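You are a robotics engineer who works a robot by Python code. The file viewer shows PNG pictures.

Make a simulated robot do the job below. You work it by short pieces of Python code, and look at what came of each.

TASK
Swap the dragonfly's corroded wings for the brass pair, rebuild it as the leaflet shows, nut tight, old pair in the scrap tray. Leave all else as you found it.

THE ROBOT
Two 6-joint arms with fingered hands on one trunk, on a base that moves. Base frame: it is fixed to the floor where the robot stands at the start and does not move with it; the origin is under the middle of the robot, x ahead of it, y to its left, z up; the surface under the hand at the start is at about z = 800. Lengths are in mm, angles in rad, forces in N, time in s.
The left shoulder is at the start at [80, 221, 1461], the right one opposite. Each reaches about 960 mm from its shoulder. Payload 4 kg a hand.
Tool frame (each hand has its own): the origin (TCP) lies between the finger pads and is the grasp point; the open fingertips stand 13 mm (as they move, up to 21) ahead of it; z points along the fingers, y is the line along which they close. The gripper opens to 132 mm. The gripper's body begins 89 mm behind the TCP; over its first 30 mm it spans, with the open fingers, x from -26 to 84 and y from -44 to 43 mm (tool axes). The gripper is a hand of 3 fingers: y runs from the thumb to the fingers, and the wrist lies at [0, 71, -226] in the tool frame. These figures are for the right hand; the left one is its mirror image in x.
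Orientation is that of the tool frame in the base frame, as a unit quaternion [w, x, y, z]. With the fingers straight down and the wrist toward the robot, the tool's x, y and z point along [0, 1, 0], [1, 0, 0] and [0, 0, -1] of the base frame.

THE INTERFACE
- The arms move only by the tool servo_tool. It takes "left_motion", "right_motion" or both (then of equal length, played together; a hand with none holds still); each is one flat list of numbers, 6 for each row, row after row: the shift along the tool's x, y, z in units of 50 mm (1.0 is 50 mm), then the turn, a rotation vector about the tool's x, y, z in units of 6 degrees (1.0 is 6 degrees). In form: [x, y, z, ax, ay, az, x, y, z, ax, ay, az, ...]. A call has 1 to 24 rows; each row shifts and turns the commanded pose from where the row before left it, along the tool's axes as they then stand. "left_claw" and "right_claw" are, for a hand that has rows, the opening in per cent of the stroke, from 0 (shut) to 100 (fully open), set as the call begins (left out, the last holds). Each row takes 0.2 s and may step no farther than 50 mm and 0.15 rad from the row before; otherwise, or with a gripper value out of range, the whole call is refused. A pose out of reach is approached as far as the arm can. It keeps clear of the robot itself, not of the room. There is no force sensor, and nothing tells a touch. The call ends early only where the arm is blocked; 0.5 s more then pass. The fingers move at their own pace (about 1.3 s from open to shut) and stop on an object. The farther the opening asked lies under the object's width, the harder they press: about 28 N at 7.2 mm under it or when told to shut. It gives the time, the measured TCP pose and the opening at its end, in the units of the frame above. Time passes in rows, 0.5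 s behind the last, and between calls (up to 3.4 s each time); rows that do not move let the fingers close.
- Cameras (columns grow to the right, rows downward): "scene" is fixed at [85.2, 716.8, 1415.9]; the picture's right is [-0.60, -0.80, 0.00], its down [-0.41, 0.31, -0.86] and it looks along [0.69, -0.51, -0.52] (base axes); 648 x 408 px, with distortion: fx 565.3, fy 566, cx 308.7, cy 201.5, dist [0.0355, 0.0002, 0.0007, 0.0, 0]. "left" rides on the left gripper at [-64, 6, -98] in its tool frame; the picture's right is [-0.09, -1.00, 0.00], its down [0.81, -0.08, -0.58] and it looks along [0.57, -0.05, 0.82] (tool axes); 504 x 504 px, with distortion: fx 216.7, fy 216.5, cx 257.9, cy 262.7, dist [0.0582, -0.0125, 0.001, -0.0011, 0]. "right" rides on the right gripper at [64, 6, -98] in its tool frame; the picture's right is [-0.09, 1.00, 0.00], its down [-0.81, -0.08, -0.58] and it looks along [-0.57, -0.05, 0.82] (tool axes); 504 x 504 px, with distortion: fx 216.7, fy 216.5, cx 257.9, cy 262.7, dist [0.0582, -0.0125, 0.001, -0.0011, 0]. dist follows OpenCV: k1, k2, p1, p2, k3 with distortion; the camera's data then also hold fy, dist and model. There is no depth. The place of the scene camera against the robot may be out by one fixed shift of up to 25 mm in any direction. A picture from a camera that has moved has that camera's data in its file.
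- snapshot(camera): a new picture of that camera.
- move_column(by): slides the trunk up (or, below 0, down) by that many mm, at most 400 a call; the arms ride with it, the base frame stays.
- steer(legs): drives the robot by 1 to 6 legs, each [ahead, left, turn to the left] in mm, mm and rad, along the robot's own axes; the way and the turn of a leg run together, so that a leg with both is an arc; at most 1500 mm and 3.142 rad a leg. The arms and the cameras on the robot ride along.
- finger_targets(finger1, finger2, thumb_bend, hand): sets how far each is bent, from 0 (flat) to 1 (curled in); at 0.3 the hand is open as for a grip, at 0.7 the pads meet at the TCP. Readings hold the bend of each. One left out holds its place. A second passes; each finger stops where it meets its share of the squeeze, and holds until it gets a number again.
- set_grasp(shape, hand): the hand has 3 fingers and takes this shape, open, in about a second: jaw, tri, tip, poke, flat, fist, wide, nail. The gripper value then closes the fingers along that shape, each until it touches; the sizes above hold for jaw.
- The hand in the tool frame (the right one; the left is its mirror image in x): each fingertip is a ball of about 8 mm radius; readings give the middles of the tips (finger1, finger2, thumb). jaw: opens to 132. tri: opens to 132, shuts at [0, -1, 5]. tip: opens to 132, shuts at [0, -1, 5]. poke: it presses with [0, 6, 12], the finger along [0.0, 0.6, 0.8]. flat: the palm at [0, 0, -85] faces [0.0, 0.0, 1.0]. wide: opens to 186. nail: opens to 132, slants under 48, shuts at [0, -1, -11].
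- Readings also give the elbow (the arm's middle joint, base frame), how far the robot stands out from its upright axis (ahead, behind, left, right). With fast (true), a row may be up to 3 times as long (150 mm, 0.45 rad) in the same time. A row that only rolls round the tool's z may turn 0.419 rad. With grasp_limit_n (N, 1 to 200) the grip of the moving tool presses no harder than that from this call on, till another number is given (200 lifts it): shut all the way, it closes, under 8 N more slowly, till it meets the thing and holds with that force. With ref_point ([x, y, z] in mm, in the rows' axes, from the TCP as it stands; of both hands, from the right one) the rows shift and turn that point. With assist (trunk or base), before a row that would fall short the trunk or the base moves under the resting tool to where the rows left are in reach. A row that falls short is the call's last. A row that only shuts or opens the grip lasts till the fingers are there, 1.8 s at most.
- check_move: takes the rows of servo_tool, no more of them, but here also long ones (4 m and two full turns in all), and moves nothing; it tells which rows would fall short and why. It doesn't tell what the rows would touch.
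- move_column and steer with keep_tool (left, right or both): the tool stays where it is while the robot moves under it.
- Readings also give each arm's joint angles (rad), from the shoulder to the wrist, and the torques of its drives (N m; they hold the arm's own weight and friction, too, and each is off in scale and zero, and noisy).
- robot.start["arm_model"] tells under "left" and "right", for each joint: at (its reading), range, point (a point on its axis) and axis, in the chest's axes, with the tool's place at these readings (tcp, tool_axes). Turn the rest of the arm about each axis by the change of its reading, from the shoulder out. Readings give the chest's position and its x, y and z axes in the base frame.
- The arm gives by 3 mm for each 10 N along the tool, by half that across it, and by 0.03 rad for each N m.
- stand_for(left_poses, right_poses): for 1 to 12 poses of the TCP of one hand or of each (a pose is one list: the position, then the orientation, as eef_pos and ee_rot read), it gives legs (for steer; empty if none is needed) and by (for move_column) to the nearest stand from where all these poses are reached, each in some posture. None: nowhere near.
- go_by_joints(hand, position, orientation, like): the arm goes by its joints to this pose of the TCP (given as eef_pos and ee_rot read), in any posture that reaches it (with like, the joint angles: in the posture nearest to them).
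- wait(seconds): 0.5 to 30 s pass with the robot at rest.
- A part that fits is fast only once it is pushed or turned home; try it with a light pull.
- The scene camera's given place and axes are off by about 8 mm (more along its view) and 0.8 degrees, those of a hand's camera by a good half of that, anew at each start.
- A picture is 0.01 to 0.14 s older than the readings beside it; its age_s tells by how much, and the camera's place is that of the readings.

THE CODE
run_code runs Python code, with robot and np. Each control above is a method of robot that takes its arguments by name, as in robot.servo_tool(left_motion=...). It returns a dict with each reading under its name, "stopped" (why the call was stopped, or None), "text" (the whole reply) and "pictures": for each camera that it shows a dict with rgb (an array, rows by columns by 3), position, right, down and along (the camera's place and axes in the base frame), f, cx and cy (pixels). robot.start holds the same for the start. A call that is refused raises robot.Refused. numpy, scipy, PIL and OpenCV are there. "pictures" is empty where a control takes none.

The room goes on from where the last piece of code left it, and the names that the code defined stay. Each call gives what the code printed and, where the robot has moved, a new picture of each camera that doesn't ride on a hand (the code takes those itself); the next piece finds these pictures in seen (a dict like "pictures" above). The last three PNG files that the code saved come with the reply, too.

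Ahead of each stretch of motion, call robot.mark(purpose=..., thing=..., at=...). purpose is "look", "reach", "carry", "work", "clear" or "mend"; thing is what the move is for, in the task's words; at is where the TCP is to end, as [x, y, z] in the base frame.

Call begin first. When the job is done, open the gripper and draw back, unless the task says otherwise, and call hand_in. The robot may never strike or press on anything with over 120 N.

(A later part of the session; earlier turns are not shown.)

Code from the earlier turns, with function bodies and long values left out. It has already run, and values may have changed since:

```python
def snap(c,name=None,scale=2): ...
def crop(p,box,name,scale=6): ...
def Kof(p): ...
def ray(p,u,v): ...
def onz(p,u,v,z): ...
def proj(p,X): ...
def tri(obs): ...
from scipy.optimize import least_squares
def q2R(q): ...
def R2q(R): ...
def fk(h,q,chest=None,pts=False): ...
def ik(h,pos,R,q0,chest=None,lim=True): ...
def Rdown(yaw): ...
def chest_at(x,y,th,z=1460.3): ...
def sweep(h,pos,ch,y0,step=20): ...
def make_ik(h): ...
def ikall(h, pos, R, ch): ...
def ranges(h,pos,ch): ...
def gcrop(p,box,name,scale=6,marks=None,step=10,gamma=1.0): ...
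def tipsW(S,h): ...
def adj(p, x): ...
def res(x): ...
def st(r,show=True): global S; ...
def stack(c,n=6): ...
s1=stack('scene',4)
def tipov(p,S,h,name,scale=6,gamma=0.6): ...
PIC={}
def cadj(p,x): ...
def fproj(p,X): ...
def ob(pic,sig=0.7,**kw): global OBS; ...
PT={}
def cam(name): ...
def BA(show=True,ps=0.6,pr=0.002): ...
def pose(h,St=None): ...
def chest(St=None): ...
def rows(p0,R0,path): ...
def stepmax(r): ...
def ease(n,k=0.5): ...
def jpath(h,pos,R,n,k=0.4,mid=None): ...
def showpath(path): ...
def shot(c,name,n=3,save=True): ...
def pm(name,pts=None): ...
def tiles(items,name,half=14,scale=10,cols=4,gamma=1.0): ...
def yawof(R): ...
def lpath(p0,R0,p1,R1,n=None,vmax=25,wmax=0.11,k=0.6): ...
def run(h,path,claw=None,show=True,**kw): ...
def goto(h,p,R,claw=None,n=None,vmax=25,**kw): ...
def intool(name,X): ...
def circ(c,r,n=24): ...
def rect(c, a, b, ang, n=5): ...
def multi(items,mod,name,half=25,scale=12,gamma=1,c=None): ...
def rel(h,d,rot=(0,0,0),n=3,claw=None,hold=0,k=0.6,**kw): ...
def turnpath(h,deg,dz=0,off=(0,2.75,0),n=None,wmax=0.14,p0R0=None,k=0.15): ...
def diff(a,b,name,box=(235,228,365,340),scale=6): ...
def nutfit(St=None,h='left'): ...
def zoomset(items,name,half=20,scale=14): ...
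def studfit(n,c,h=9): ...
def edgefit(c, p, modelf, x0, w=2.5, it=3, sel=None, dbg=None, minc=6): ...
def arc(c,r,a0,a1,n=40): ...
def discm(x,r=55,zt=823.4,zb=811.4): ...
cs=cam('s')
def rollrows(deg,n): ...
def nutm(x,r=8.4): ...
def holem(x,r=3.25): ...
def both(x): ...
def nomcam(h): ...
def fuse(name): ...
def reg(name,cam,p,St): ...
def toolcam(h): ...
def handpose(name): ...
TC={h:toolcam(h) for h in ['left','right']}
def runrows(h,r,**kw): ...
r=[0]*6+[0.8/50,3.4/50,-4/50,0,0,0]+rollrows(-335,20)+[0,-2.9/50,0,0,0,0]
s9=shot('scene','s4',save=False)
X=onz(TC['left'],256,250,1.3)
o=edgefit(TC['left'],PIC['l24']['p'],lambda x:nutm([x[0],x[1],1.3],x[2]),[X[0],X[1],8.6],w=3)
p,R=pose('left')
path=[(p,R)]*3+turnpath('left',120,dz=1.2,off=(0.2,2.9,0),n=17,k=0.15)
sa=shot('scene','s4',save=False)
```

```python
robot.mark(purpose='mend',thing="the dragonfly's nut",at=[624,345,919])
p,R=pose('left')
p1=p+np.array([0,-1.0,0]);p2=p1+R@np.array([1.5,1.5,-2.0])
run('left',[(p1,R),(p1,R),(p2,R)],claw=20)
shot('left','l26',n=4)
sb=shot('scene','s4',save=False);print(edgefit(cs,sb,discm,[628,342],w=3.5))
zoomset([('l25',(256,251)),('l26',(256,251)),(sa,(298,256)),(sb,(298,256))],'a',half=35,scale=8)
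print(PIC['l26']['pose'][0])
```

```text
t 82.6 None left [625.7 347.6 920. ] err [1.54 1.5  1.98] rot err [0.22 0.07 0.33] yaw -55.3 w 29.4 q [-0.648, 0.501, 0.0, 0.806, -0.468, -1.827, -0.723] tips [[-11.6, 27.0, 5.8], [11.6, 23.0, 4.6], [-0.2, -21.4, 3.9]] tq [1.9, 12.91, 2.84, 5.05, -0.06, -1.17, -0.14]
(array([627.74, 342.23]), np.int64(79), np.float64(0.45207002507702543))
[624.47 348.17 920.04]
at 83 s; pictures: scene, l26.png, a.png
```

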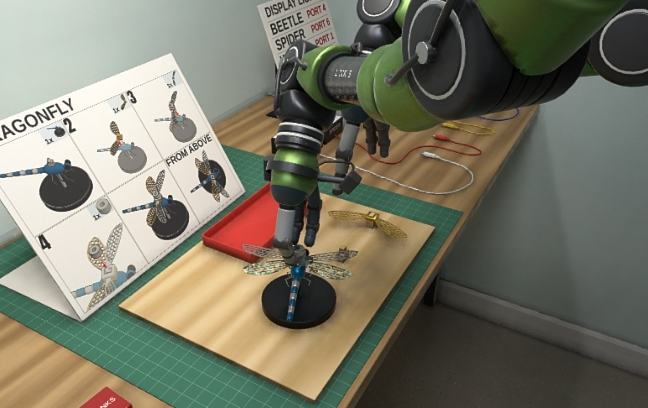

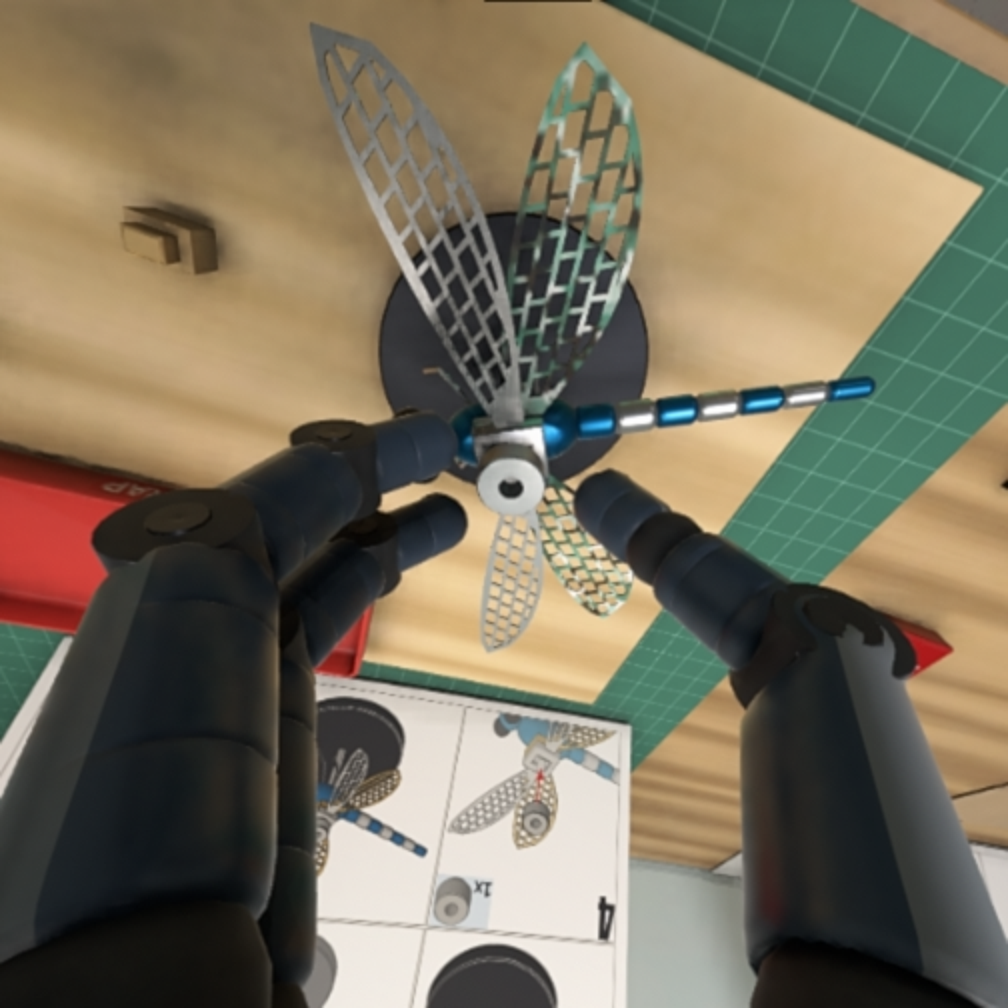

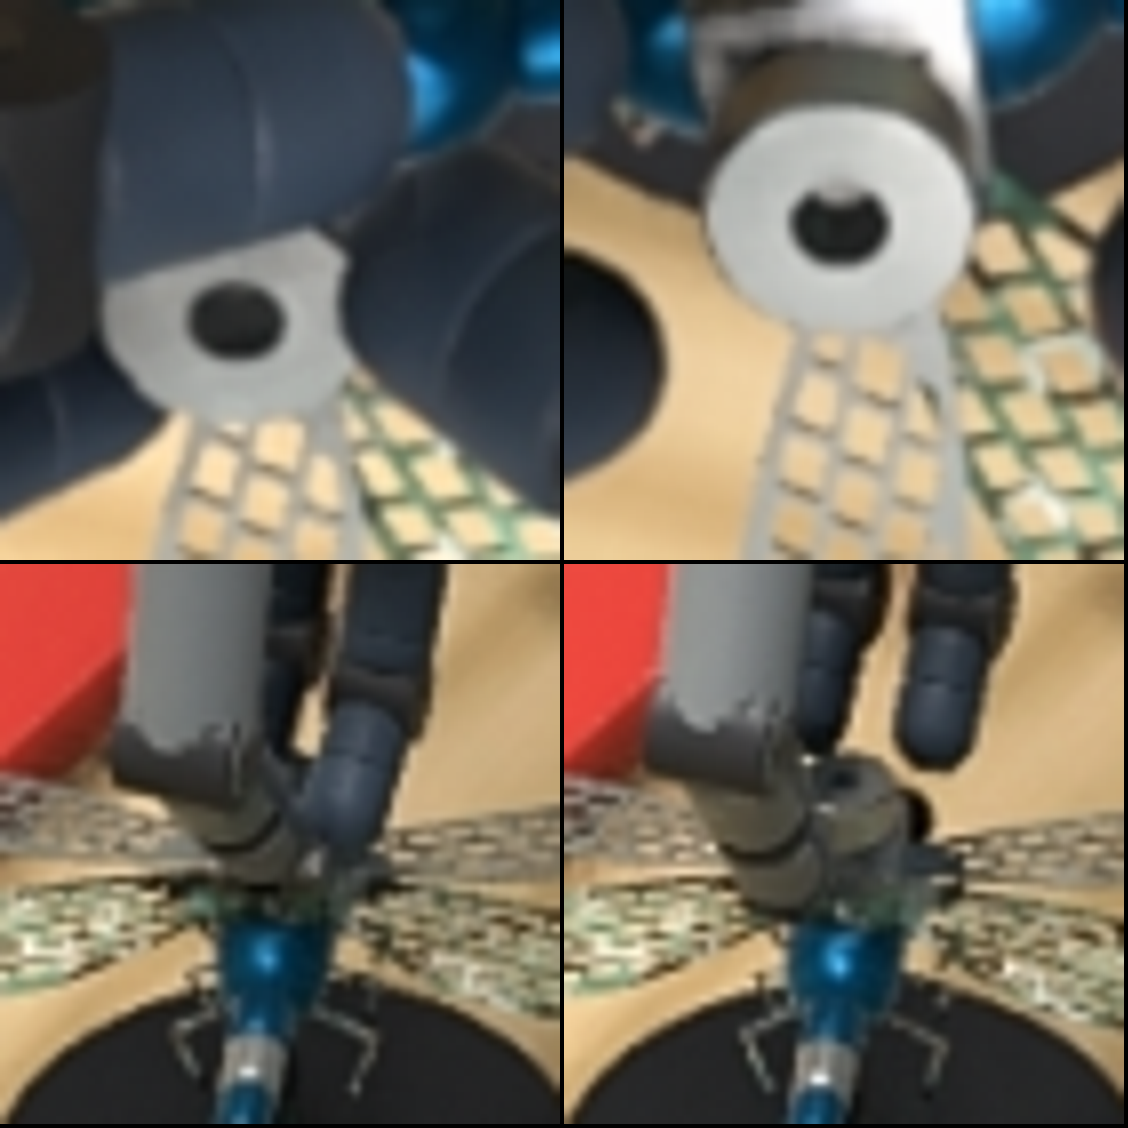

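```python
X=onz(TC['left'],255.3,243.8,4.3);o=edgefit(TC['left'],PIC['l26']['p'],lambda x:nutm([x[0],x[1],4.3],x[2]),[X[0],X[1],8.6],w=1.8);print(X,o)
rel('left',[o[0][0],o[0][1]-2.9,2.3],n=2,claw=14,hold=1)
shot('left','l27',save=False)
X=onz(TC['left'],256,250,2);o=edgefit(TC['left'],PIC['l27']['p'],lambda x:nutm([x[0],x[1],2],x[2]),[X[0],X[1],8.6],w=3);print(o,PIC['l27']['pose'][0])
zoomset([('l19',(256,251)),('l27',(256,251))],'a',half=45,scale=6)
```

```text
[-2.22  3.62  4.3 ] (array([-2.52,  3.76,  8.45]), np.int64(35), np.float64(0.1919174799079213))
t 84.0 None left [623.  347.4 917. ] err [-1.14  1.93 -0.67] rot err [ 0.04 -0.11 -0.22] yaw -55.6 w 16.9 q [-0.651, 0.497, 0.0, 0.805, -0.464, -1.822, -0.717] tips [[-12.0, 15.3, 3.8], [12.5, 14.2, 3.3], [0.0, -13.7, 2.2]] tq [0.89, 11.42, 1.24, 3.78, 0.14, -1.19, -0.33]
(array([0.64, 3.75, 8.62]), np.int64(35), np.float64(0.19133612141267753)) [623.03 347.14 917.09]
at 84 s; pictures: scene, a.png
```

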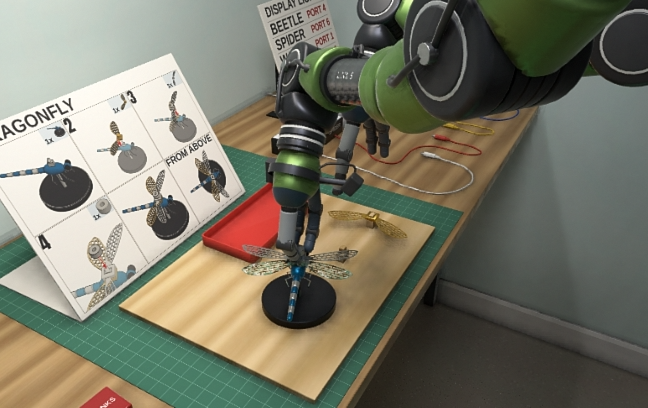

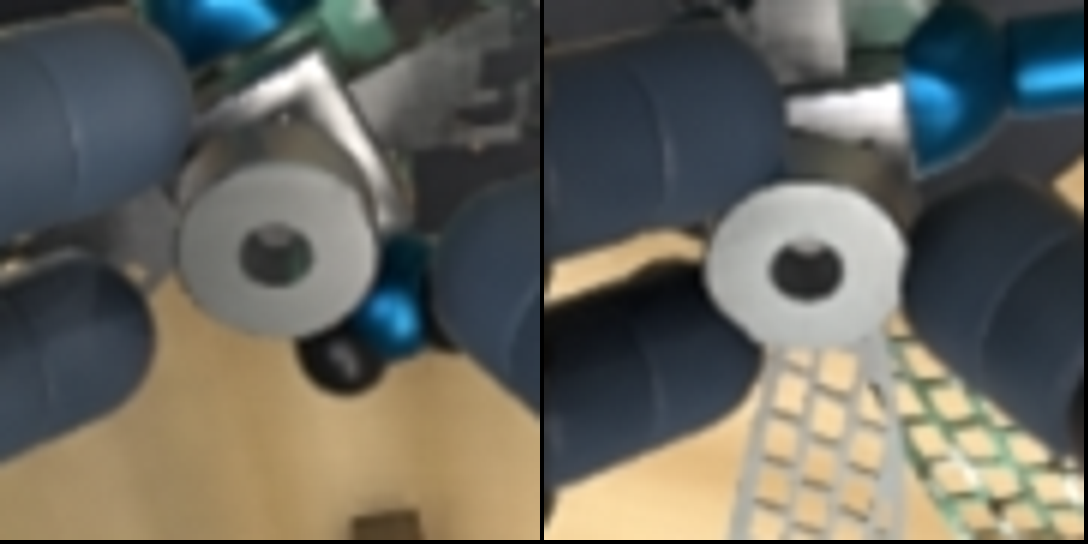

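```python
robot.mark(purpose='work',thing="the dragonfly's nut",at=[623,343,919])
p,R=pose('left');p1=p+R@np.array([0.2,0.5,-0.4])
path=[(p1,R)]*3+turnpath('left',70,dz=1.6,off=(0.1,3.2,0),n=11,k=0.15,p0R0=(p1,R))
run('left',path,claw=2);print(nutfit())
shot('left','l28',n=4,save=False)
sa=shot('scene','s4',save=False);print(edgefit(cs,sa,discm,[628,342],w=3.5))
zoomset([('l27',(256,251)),('l28',(256,251)),(sb,(298,256)),(sa,(298,256))],'a',half=25,scale=11)
diff(sb,sa,'c');print(PIC['l28']['pose'][0])
```

```text
t 87.6 None left [622.5 341.6 916.6] err [ 0.24 -2.02 -2.4 ] rot err [-0.05  0.23  0.1 ] yaw 14.5 w 14.0 q [-0.515, 0.581, 0.0, 0.658, 0.229, -1.901, 0.361] tips [[-12.7, 11.3, 2.0], [12.0, 13.7, 3.2], [-0.6, -11.9, 2.1]] tq [2.5, 16.07, 1.24, 6.89, -0.13, -1.75, 0.19]
(array([0.53, 3.44]), np.float64(15.386214917509276))
(array([627.61, 342.23]), np.int64(80), np.float64(0.4609854205815377))
[621.4  341.88 916.73]
at 88 s; pictures: scene, a.png, c.png
```

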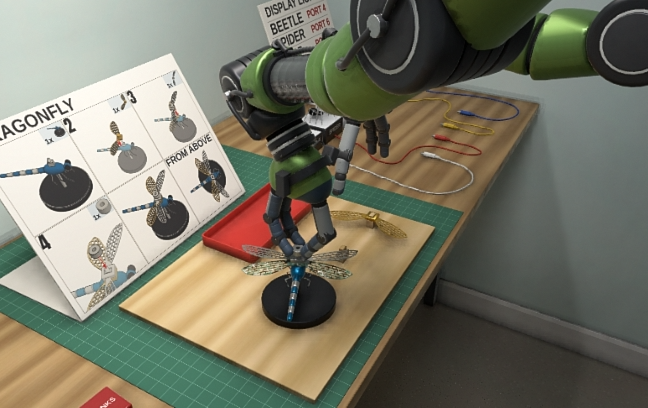

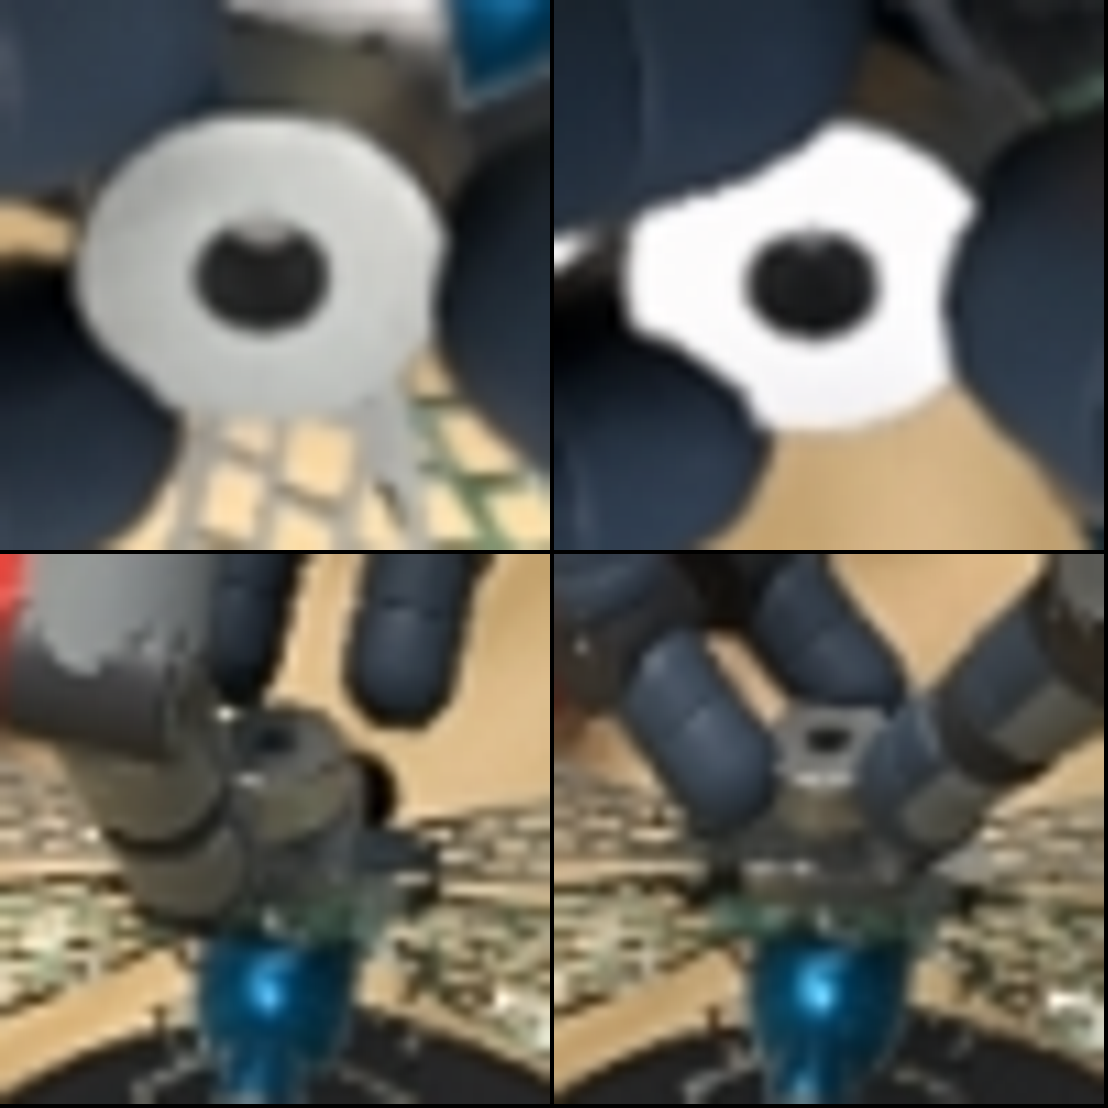

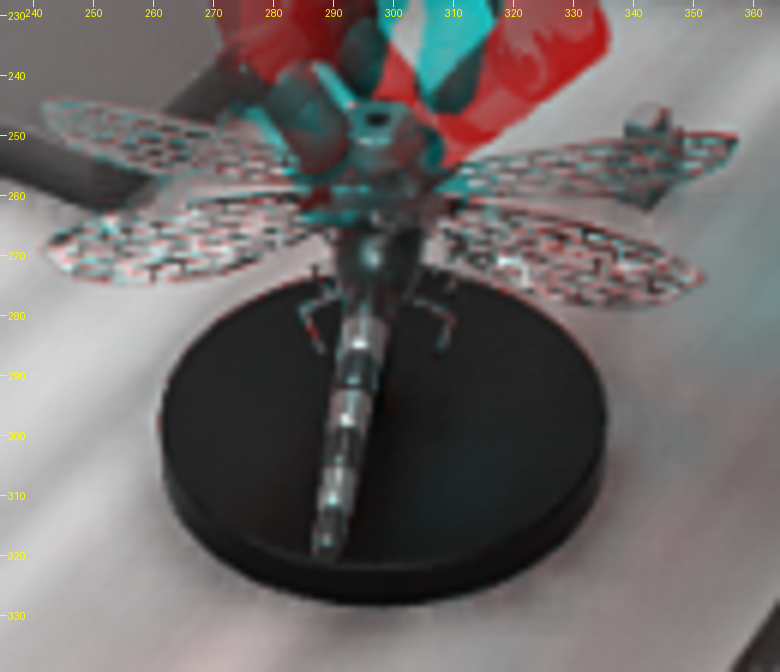

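```python
path=turnpath('left',145,dz=0.4,off=(0.4,3.4,0),n=20,k=0.15)
run('left',path);print(nutfit())
shot('left','l29',n=4,save=False)
sb=shot('scene','s4',save=False);print(edgefit(cs,sb,discm,[628,342],w=3.5))
zoomset([('l28',(256,251)),('l29',(256,251)),(sa,(298,256)),(sb,(298,256))],'a',half=25,scale=11)
diff(sa,sb,'c');print(PIC['l29']['pose'][0])
```

```text
t 92.1 None left [628.7 343.2 917.9] err [-0.32  1.17  0.9 ] rot err [-0.37 -0.11  0.1 ] yaw 159.6 w 13.2 q [-0.51, 0.122, 0.0, 1.349, 0.248, -0.798, 2.784] tips [[-11.4, 10.0, 2.8], [13.0, 11.7, 4.7], [-0.6, -11.9, 2.1]] tq [1.01, 9.71, 2.45, 7.35, 0.67, 0.03, 0.07]
(array([1.37, 2.68]), np.float64(14.71630952244137))
(array([627.1, 342.1]), np.int64(78), np.float64(0.5191007675544154))
[628.67 343.67 918.37]
at 92 s; pictures: scene, a.png, c.png
```

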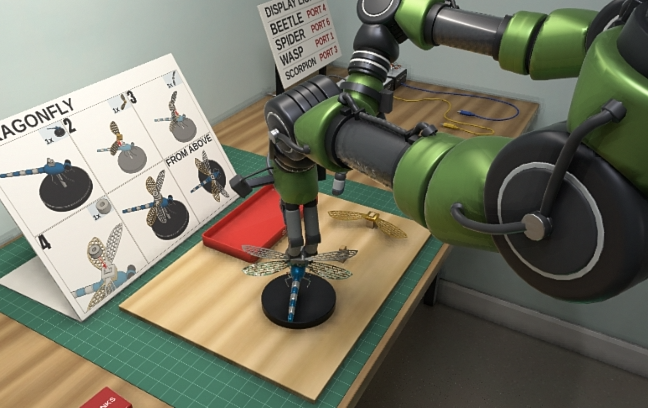

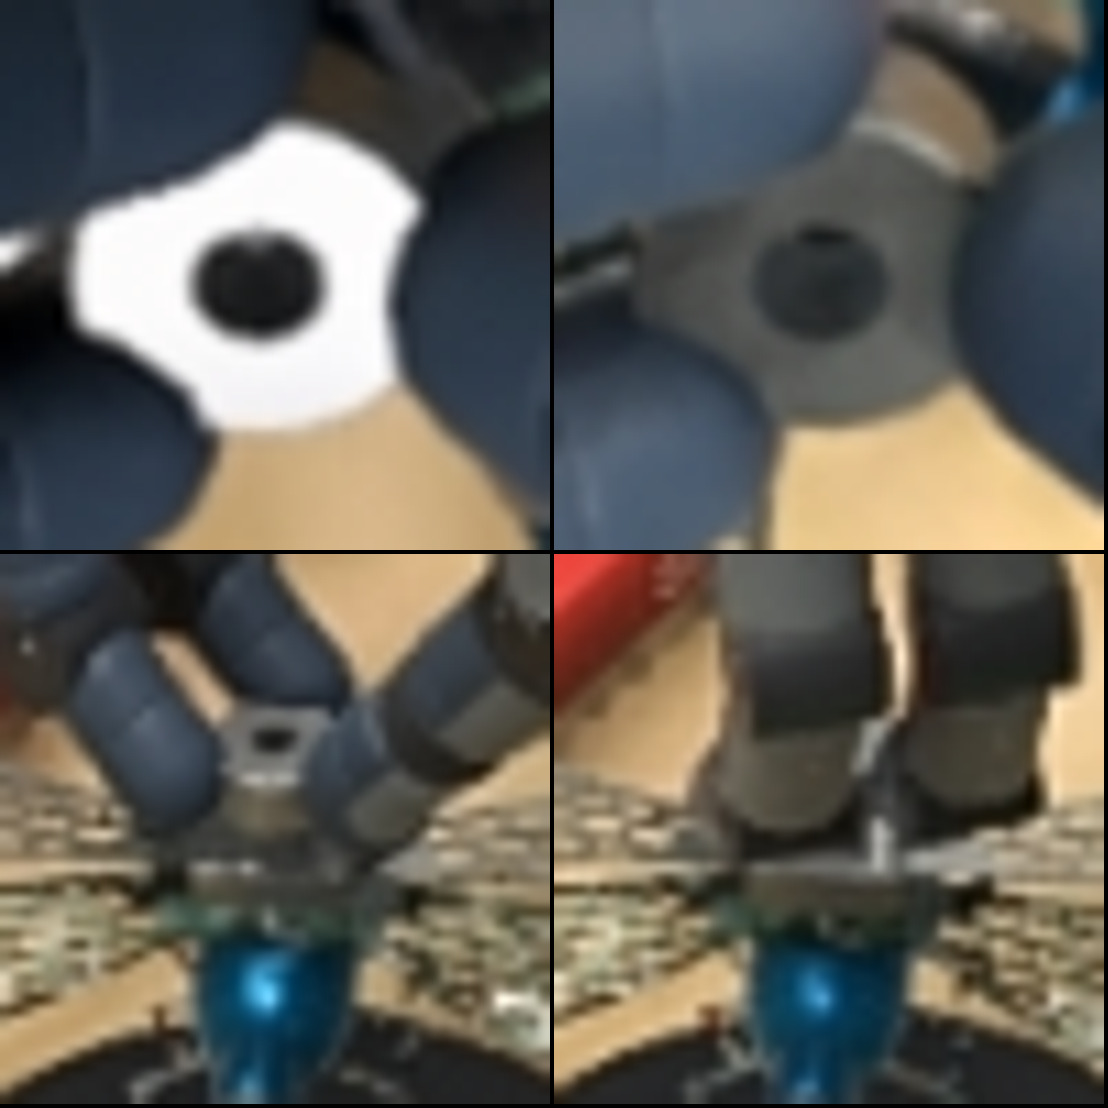

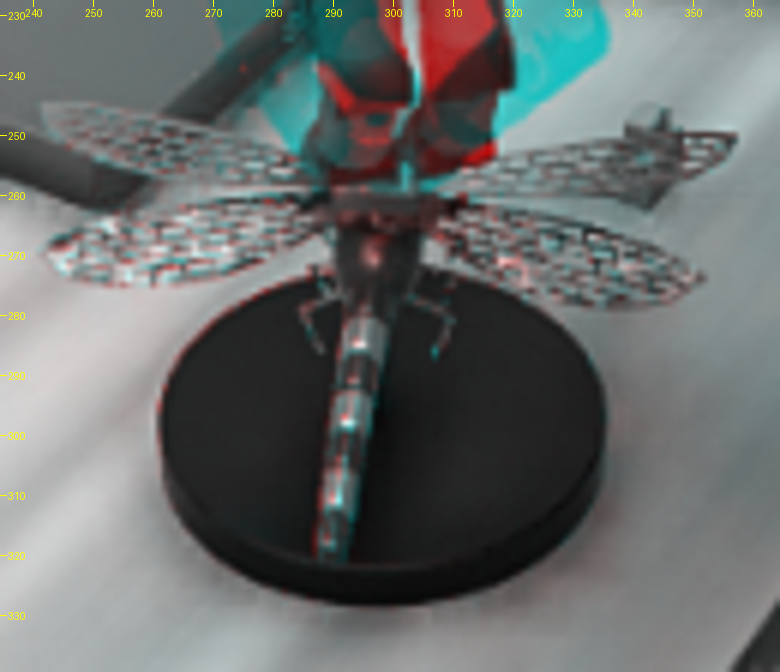

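```python
rel('left',[0,0,-3],n=3);print(nutfit())
shot('left','l30',n=4,save=False)
sc_=shot('scene','s4',save=False);print(edgefit(cs,sc_,discm,[628,342],w=3.5))
zoomset([('l29',(256,245)),('l30',(256,245)),(sb,(298,256)),(sc_,(298,256))],'a',half=35,scale=8)
diff(sb,sc_,'c');print(PIC['l30']['pose'][0])
diff(PIC['l29']['p'],PIC['l30']['p'],'b',box=(30,40,440,290),scale=3)
```

```text
t 93.0 None left [628.6 344.6 918.9] err [-0.1   1.34 -2.  ] rot err [0.12 0.23 0.16] yaw 159.8 w 13.1 q [-0.51, 0.12, 0.0, 1.354, 0.246, -0.805, 2.784] tips [[-12.0, 10.6, 4.1], [12.0, 12.4, 3.7], [-0.6, -11.9, 2.1]] tq [0.43, 11.93, 1.92, 8.84, 0.61, 0.28, 0.04]
(array([0.65, 2.87]), np.float64(14.82251111875837))
(array([626.93, 342.16]), np.int64(79), np.float64(0.4985927772784241))
[628.24 344.45 919.2 ]
at 93 s; pictures: scene, a.png, c.png, b.png
```

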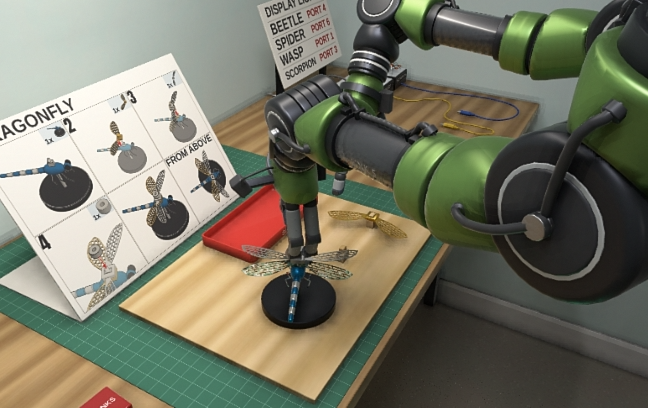

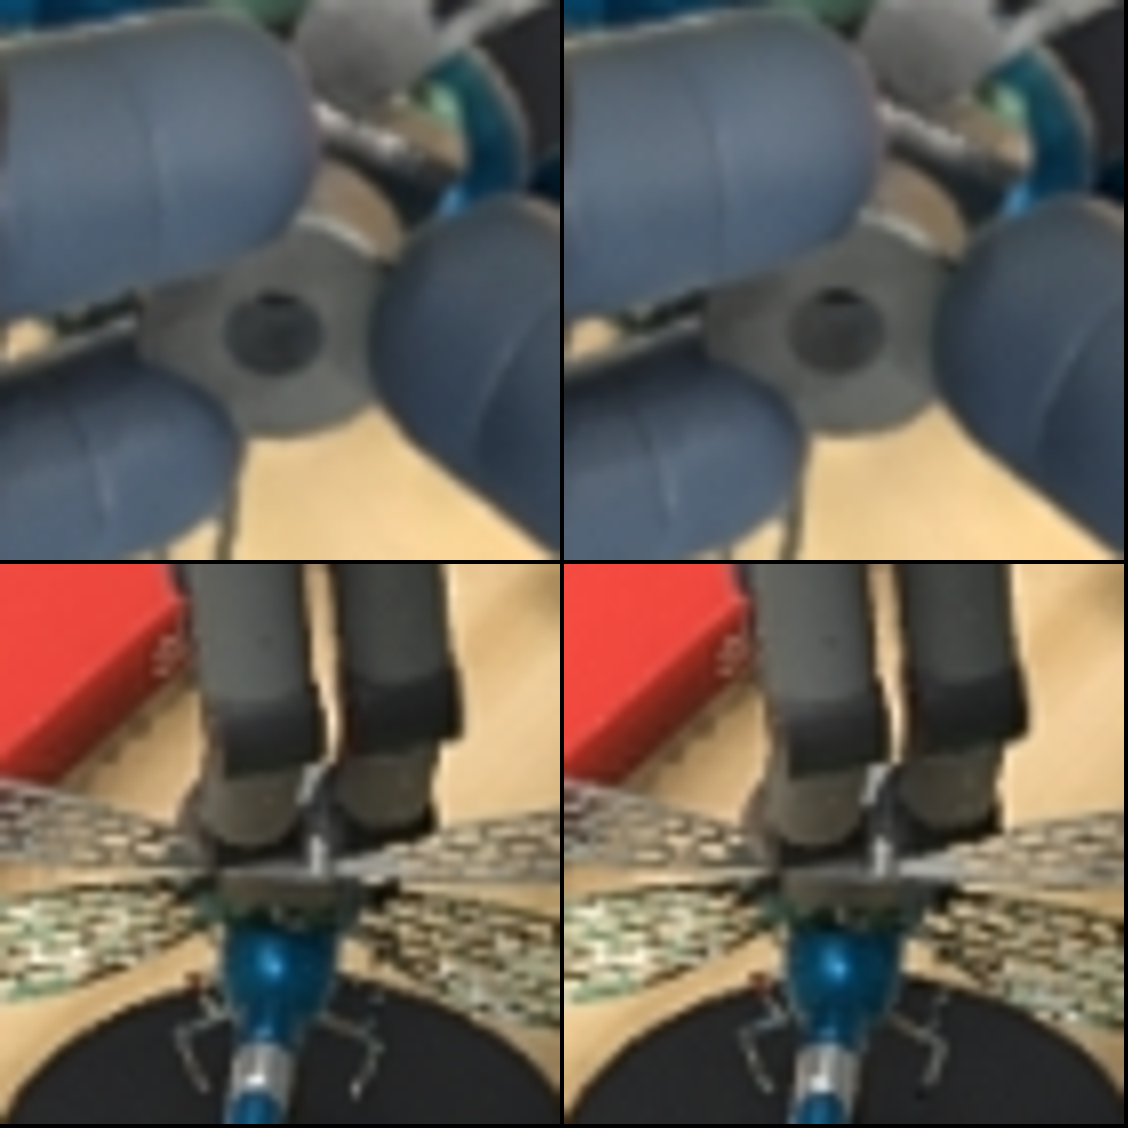

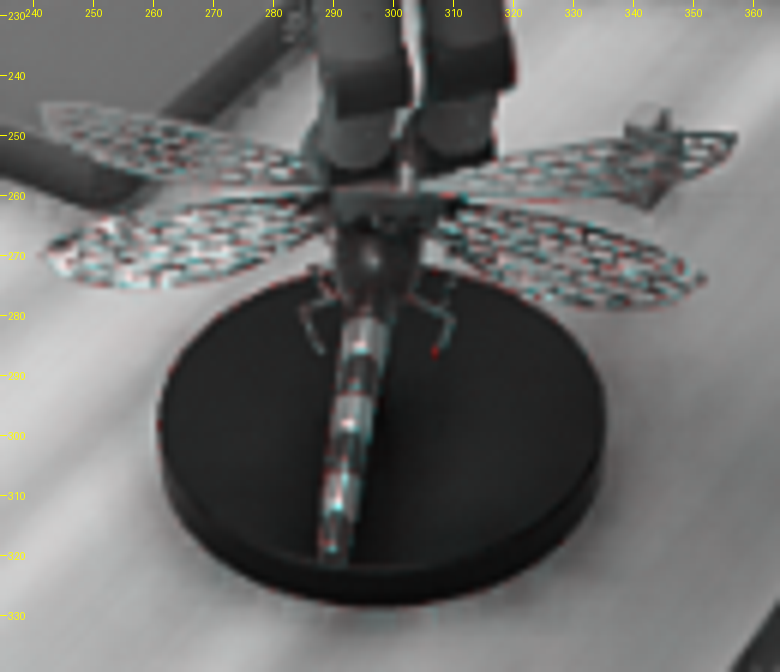

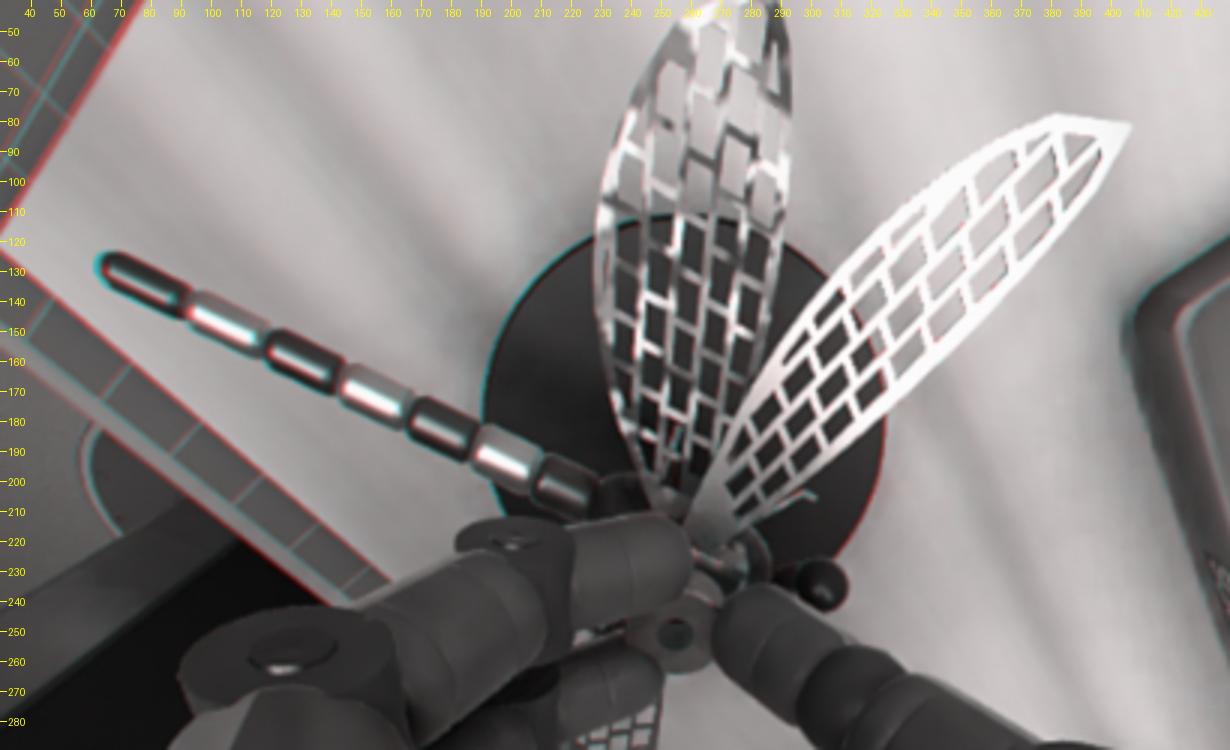

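```python
r=[0]*6+[0.6/50,2.9/50,-2/50,0,0,0]+rollrows(-335,20)+[0,-2.9/50,0,0,0,0]
st(robot.servo_tool(left_motion=r,left_claw=30));print(S['left_joint torques'])
shot('left','l31',n=6,save=False)
s9=shot('scene','s4',n=6,save=False);print(edgefit(cs,s9,discm,[627,342],w=3.5))
zoomset([('l23',(256,245)),('l31',(256,245)),(s1,(298,255)),(s9,(298,255))],'a',half=35,scale=8)
print(PIC['l31']['pose'][0])
```

```text
t 99.0 stopped None base [156.3, 175.2, 0.408] chest [159.3, 178.9, 1584.6]
left [628.2, 344.1, 924.4] yaw -175.5 z [0.001, -0.014, -1.0] w 39.3 jaw q [-0.583, 0.12, 0.0, 1.372, -0.202, -0.817, -2.801]
right [696.7, 167.5, 958.2] yaw -66.8 z [-0.0, 0.002, -1.0] w 131.8 jaw q [0.183, 0.093, 0.0, 1.503, 0.693, -1.702, 1.452]
[1.49, 10.29, 2.26, 6.4, 0.06, 0.28, -0.19]
(array([627.88, 342.48]), np.int64(80), np.float64(0.40053623717193076))
[628.44 344.31 924.26]
at 99 s; pictures: scene, a.png
```

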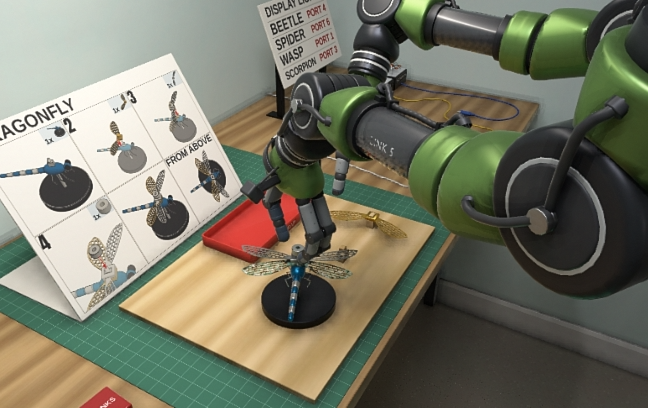

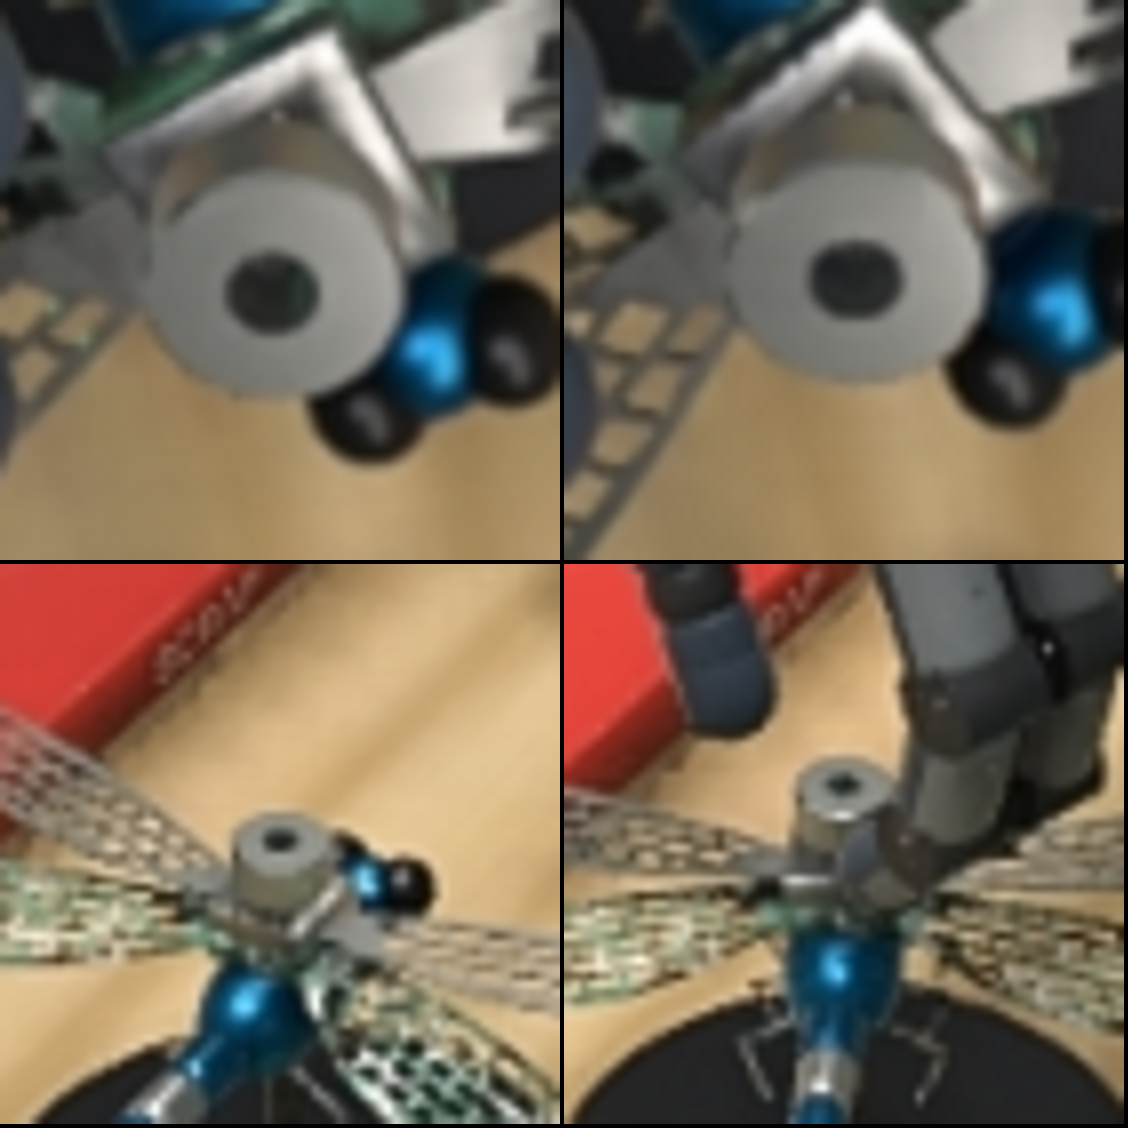

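```python
cs=cam('s')
def darkc(p,c,h=3):
    g=p['rgb'][c[1]-h:c[1]+h+1,c[0]-h:c[0]+h+1].astype(float).mean(2);w=np.clip(np.percentile(g,55)-g,0,None)
    yy,xx=np.mgrid[-h:h+1,-h:h+1];return np.array([c[0]+(w*xx).sum()/w.sum(),c[1]+(w*yy).sum()/w.sum()])
def zon(uv,xy):
    o=least_squares(lambda z:fproj(cs,np.array([xy[0],xy[1],z[0]]))[0]-uv,[912.]);return o.x[0],o.fun
def disc(p,x0):
    return edgefit(cs,p,lambda x:discm(x,55,825.5,811.3),x0,w=3.5,it=4)
d1=disc(s1,[618,349]);d9=disc(s9,[627,342]);print(d1,d9)
DOFF=PT['nut'][:2]-d1[0]
a=darkc(s1,(297,254));b=darkc(s9,(298,247));print(a,b,zon(a,d1[0]+DOFF),zon(b,d9[0]+DOFF))
X=onz(TC['left'],257,244.4,7.8);o=edgefit(TC['left'],PIC['l31']['p'],lambda x:nutm([x[0],x[1],7.8],x[2]),[X[0],X[1],8.6],w=1.8);print(o)
```

```text
(array([617.35, 348.83]), np.int64(77), np.float64(0.2060313218378901)) (array([626.88, 342.22]), np.int64(78), np.float64(0.1127247720640972))
[297.53 254.05] [297.52 247.16] (np.float64(912.9993592842205), array([-0.05,  0.  ])) (np.float64(916.3547000281809), array([-0.24,  0.  ]))
(array([0.11, 2.33, 8.61]), np.int64(35), np.float64(0.1835258263156743))
at 99 s; pictures: none, as the robot has not moved
```

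```python
rel('left',[0.4,-0.6,6.6],n=2,claw=16,hold=1)
shot('left','l32',save=False)
X=onz(TC['left'],256,250,2);o=edgefit(TC['left'],PIC['l32']['p'],lambda x:nutm([x[0],x[1],2],x[2]),[X[0],X[1],8.6],w=3);print(o,PIC['l32']['pose'][0])
zoomset([('l19',(256,251)),('l32',(256,251))],'a',half=45,scale=6)
```

```text
t 100.2 None left [628.5 344.1 919. ] err [-0.33  0.45  1.19] rot err [-0.08  0.08 -0.  ] yaw -175.5 w 21.9 q [-0.585, 0.124, 0.0, 1.347, -0.209, -0.798, -2.791] tips [[-11.9, 17.6, 5.4], [12.2, 18.8, 4.5], [0.8, -16.9, 2.9]] tq [1.71, 9.66, 1.94, 6.23, 0.08, 0.16, -0.12]
(array([-0.59,  2.19,  8.58]), np.int64(35), np.float64(0.11624605790892621)) [627.99 343.66 918.89]
at 100 s; pictures: scene, a.png
```

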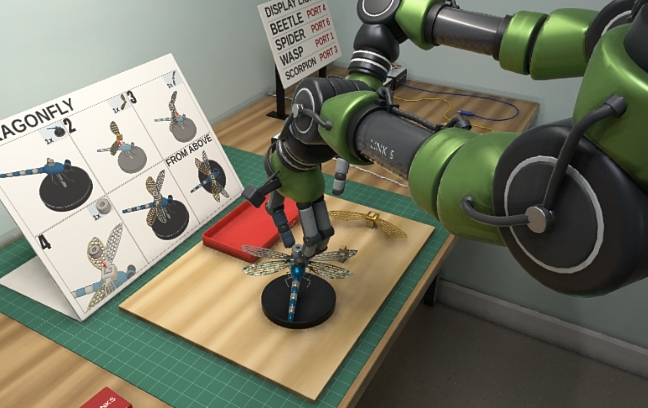

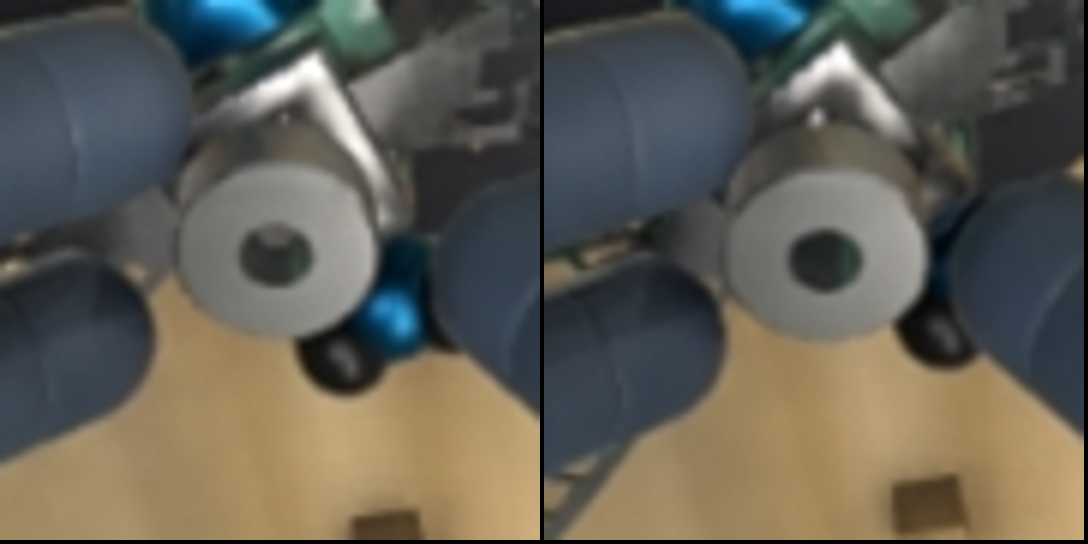

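```python
p,R=pose('left');p1=p+R@np.array([0.0,-0.7,1.2])
path=[(p1,R)]*3+turnpath('left',155,dz=1.3,off=(0.1,3.1,0),n=21,k=0.1,p0R0=(p1,R))
run('left',path,claw=2);print(nutfit())
shot('left','l33',n=4,save=False)
sa=shot('scene','s4',save=False);print(disc(sa,[627,342]))
zoomset([('l32',(256,251)),('l33',(256,251)),(s9,(298,256)),(sa,(298,256))],'a',half=25,scale=11)
diff(s9,sa,'c');print(PIC['l33']['pose'][0])
```

```text
t 105.5 None left [623.8 344.4 916.1] err [ 0.62 -0.39 -3.  ] rot err [0.07 0.18 0.18] yaw -20.4 w 9.2 q [-0.586, 0.604, 0.0, 0.62, -0.133, -1.908, -0.173] tips [[-11.8, 9.8, 3.9], [12.0, 11.9, 5.3], [-0.3, -10.8, 3.1]] tq [1.85, 17.27, 2.3, 6.29, -0.26, -1.38, 0.07]
(array([0.77, 3.3 ]), np.float64(14.145111051984621))
(array([627.2, 342. ]), np.int64(78), np.float64(0.19781077873934744))
[623.23 344.76 916.56]
at 105 s; pictures: scene, a.png, c.png
```

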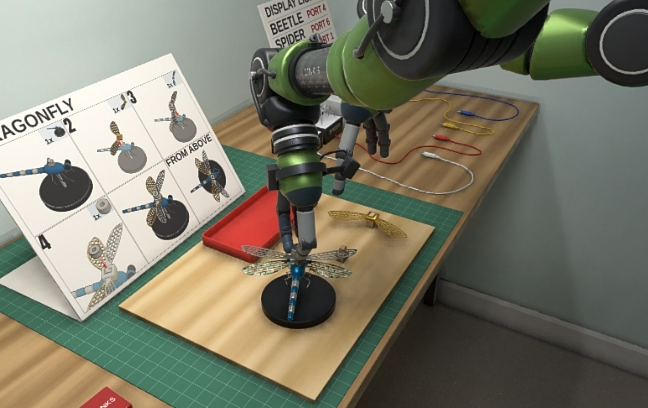

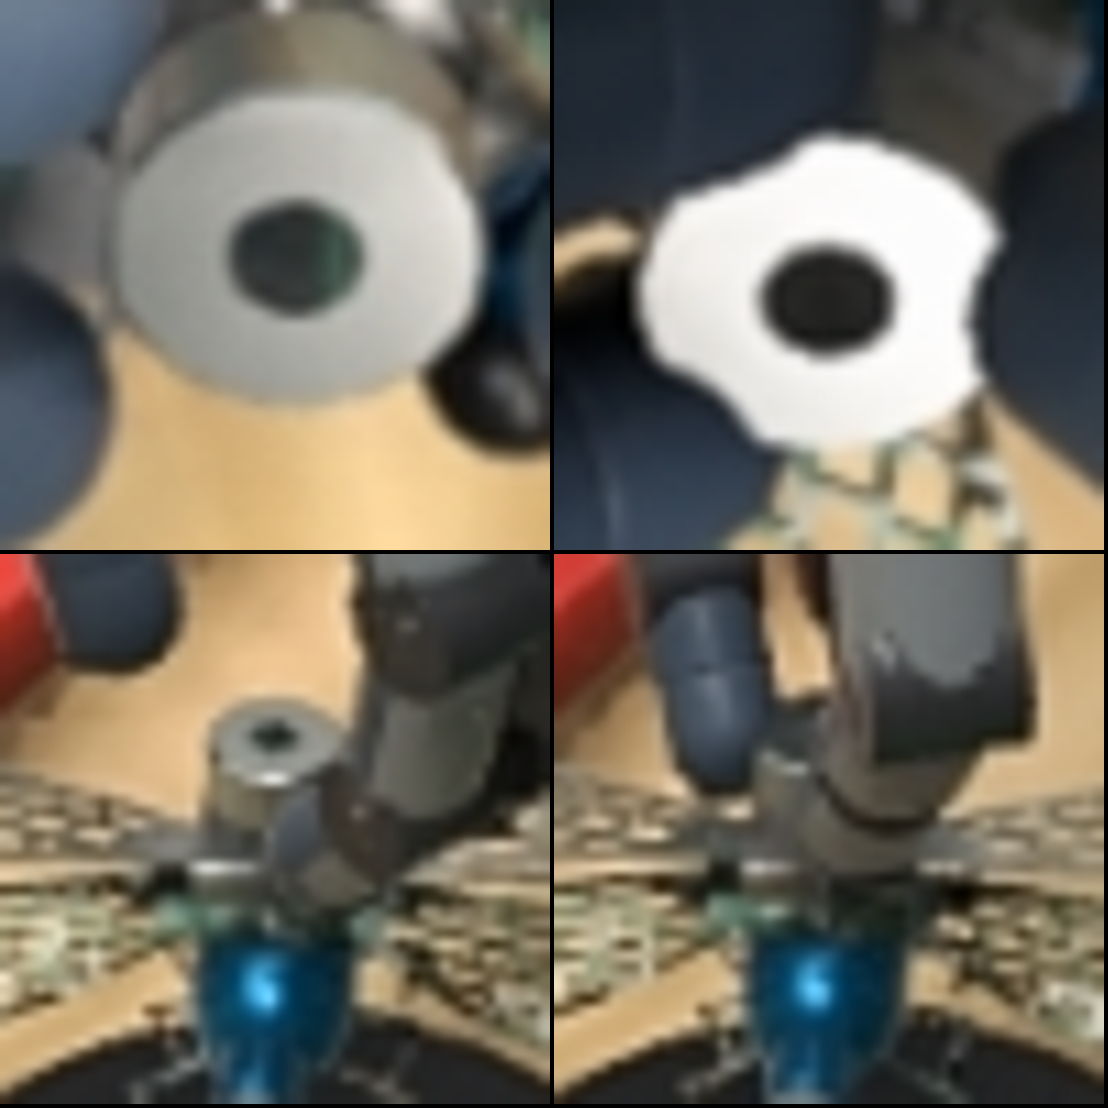

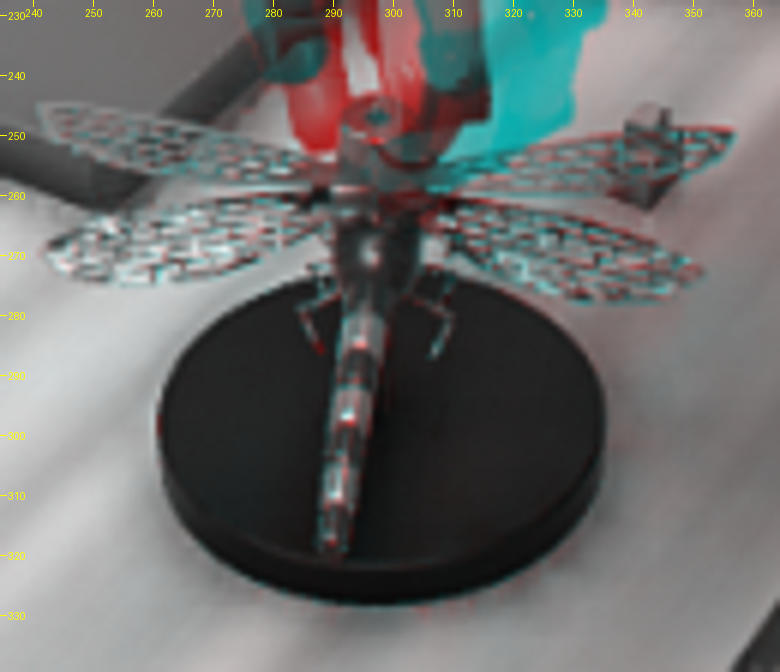

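```python
path=turnpath('left',180,dz=0.5,off=(0.6,3.3,0),n=24,k=0.1)
run('left',path);print(nutfit())
shot('left','l34',n=4,save=False)
sb=shot('scene','s4',save=False);print(disc(sb,[627,342]))
zoomset([('l29',(256,245)),('l34',(256,245)),(sc_,(298,256)),(sb,(298,256))],'a',half=35,scale=8)
diff(sa,sb,'c');print(PIC['l34']['pose'][0])
```

```text
t 110.8 None left [629.8 342.2 917.8] err [-0.61 -1.03  1.2 ] rot err [-0.18 -0.54  0.1 ] yaw 159.7 w 9.2 q [-0.511, 0.124, 0.0, 1.342, 0.246, -0.789, 2.782] tips [[-11.8, 9.8, 3.9], [11.4, 12.5, 4.1], [-0.2, -11.6, 3.2]] tq [1.99, 11.57, 2.21, 7.45, 0.4, 0.62, -0.35]
(array([0.77, 2.77]), np.float64(14.40544924078828))
(array([627.53, 342.15]), np.int64(79), np.float64(0.19443464051529527))
[629.54 343.01 917.84]
at 111 s; pictures: scene, a.png, c.png
```

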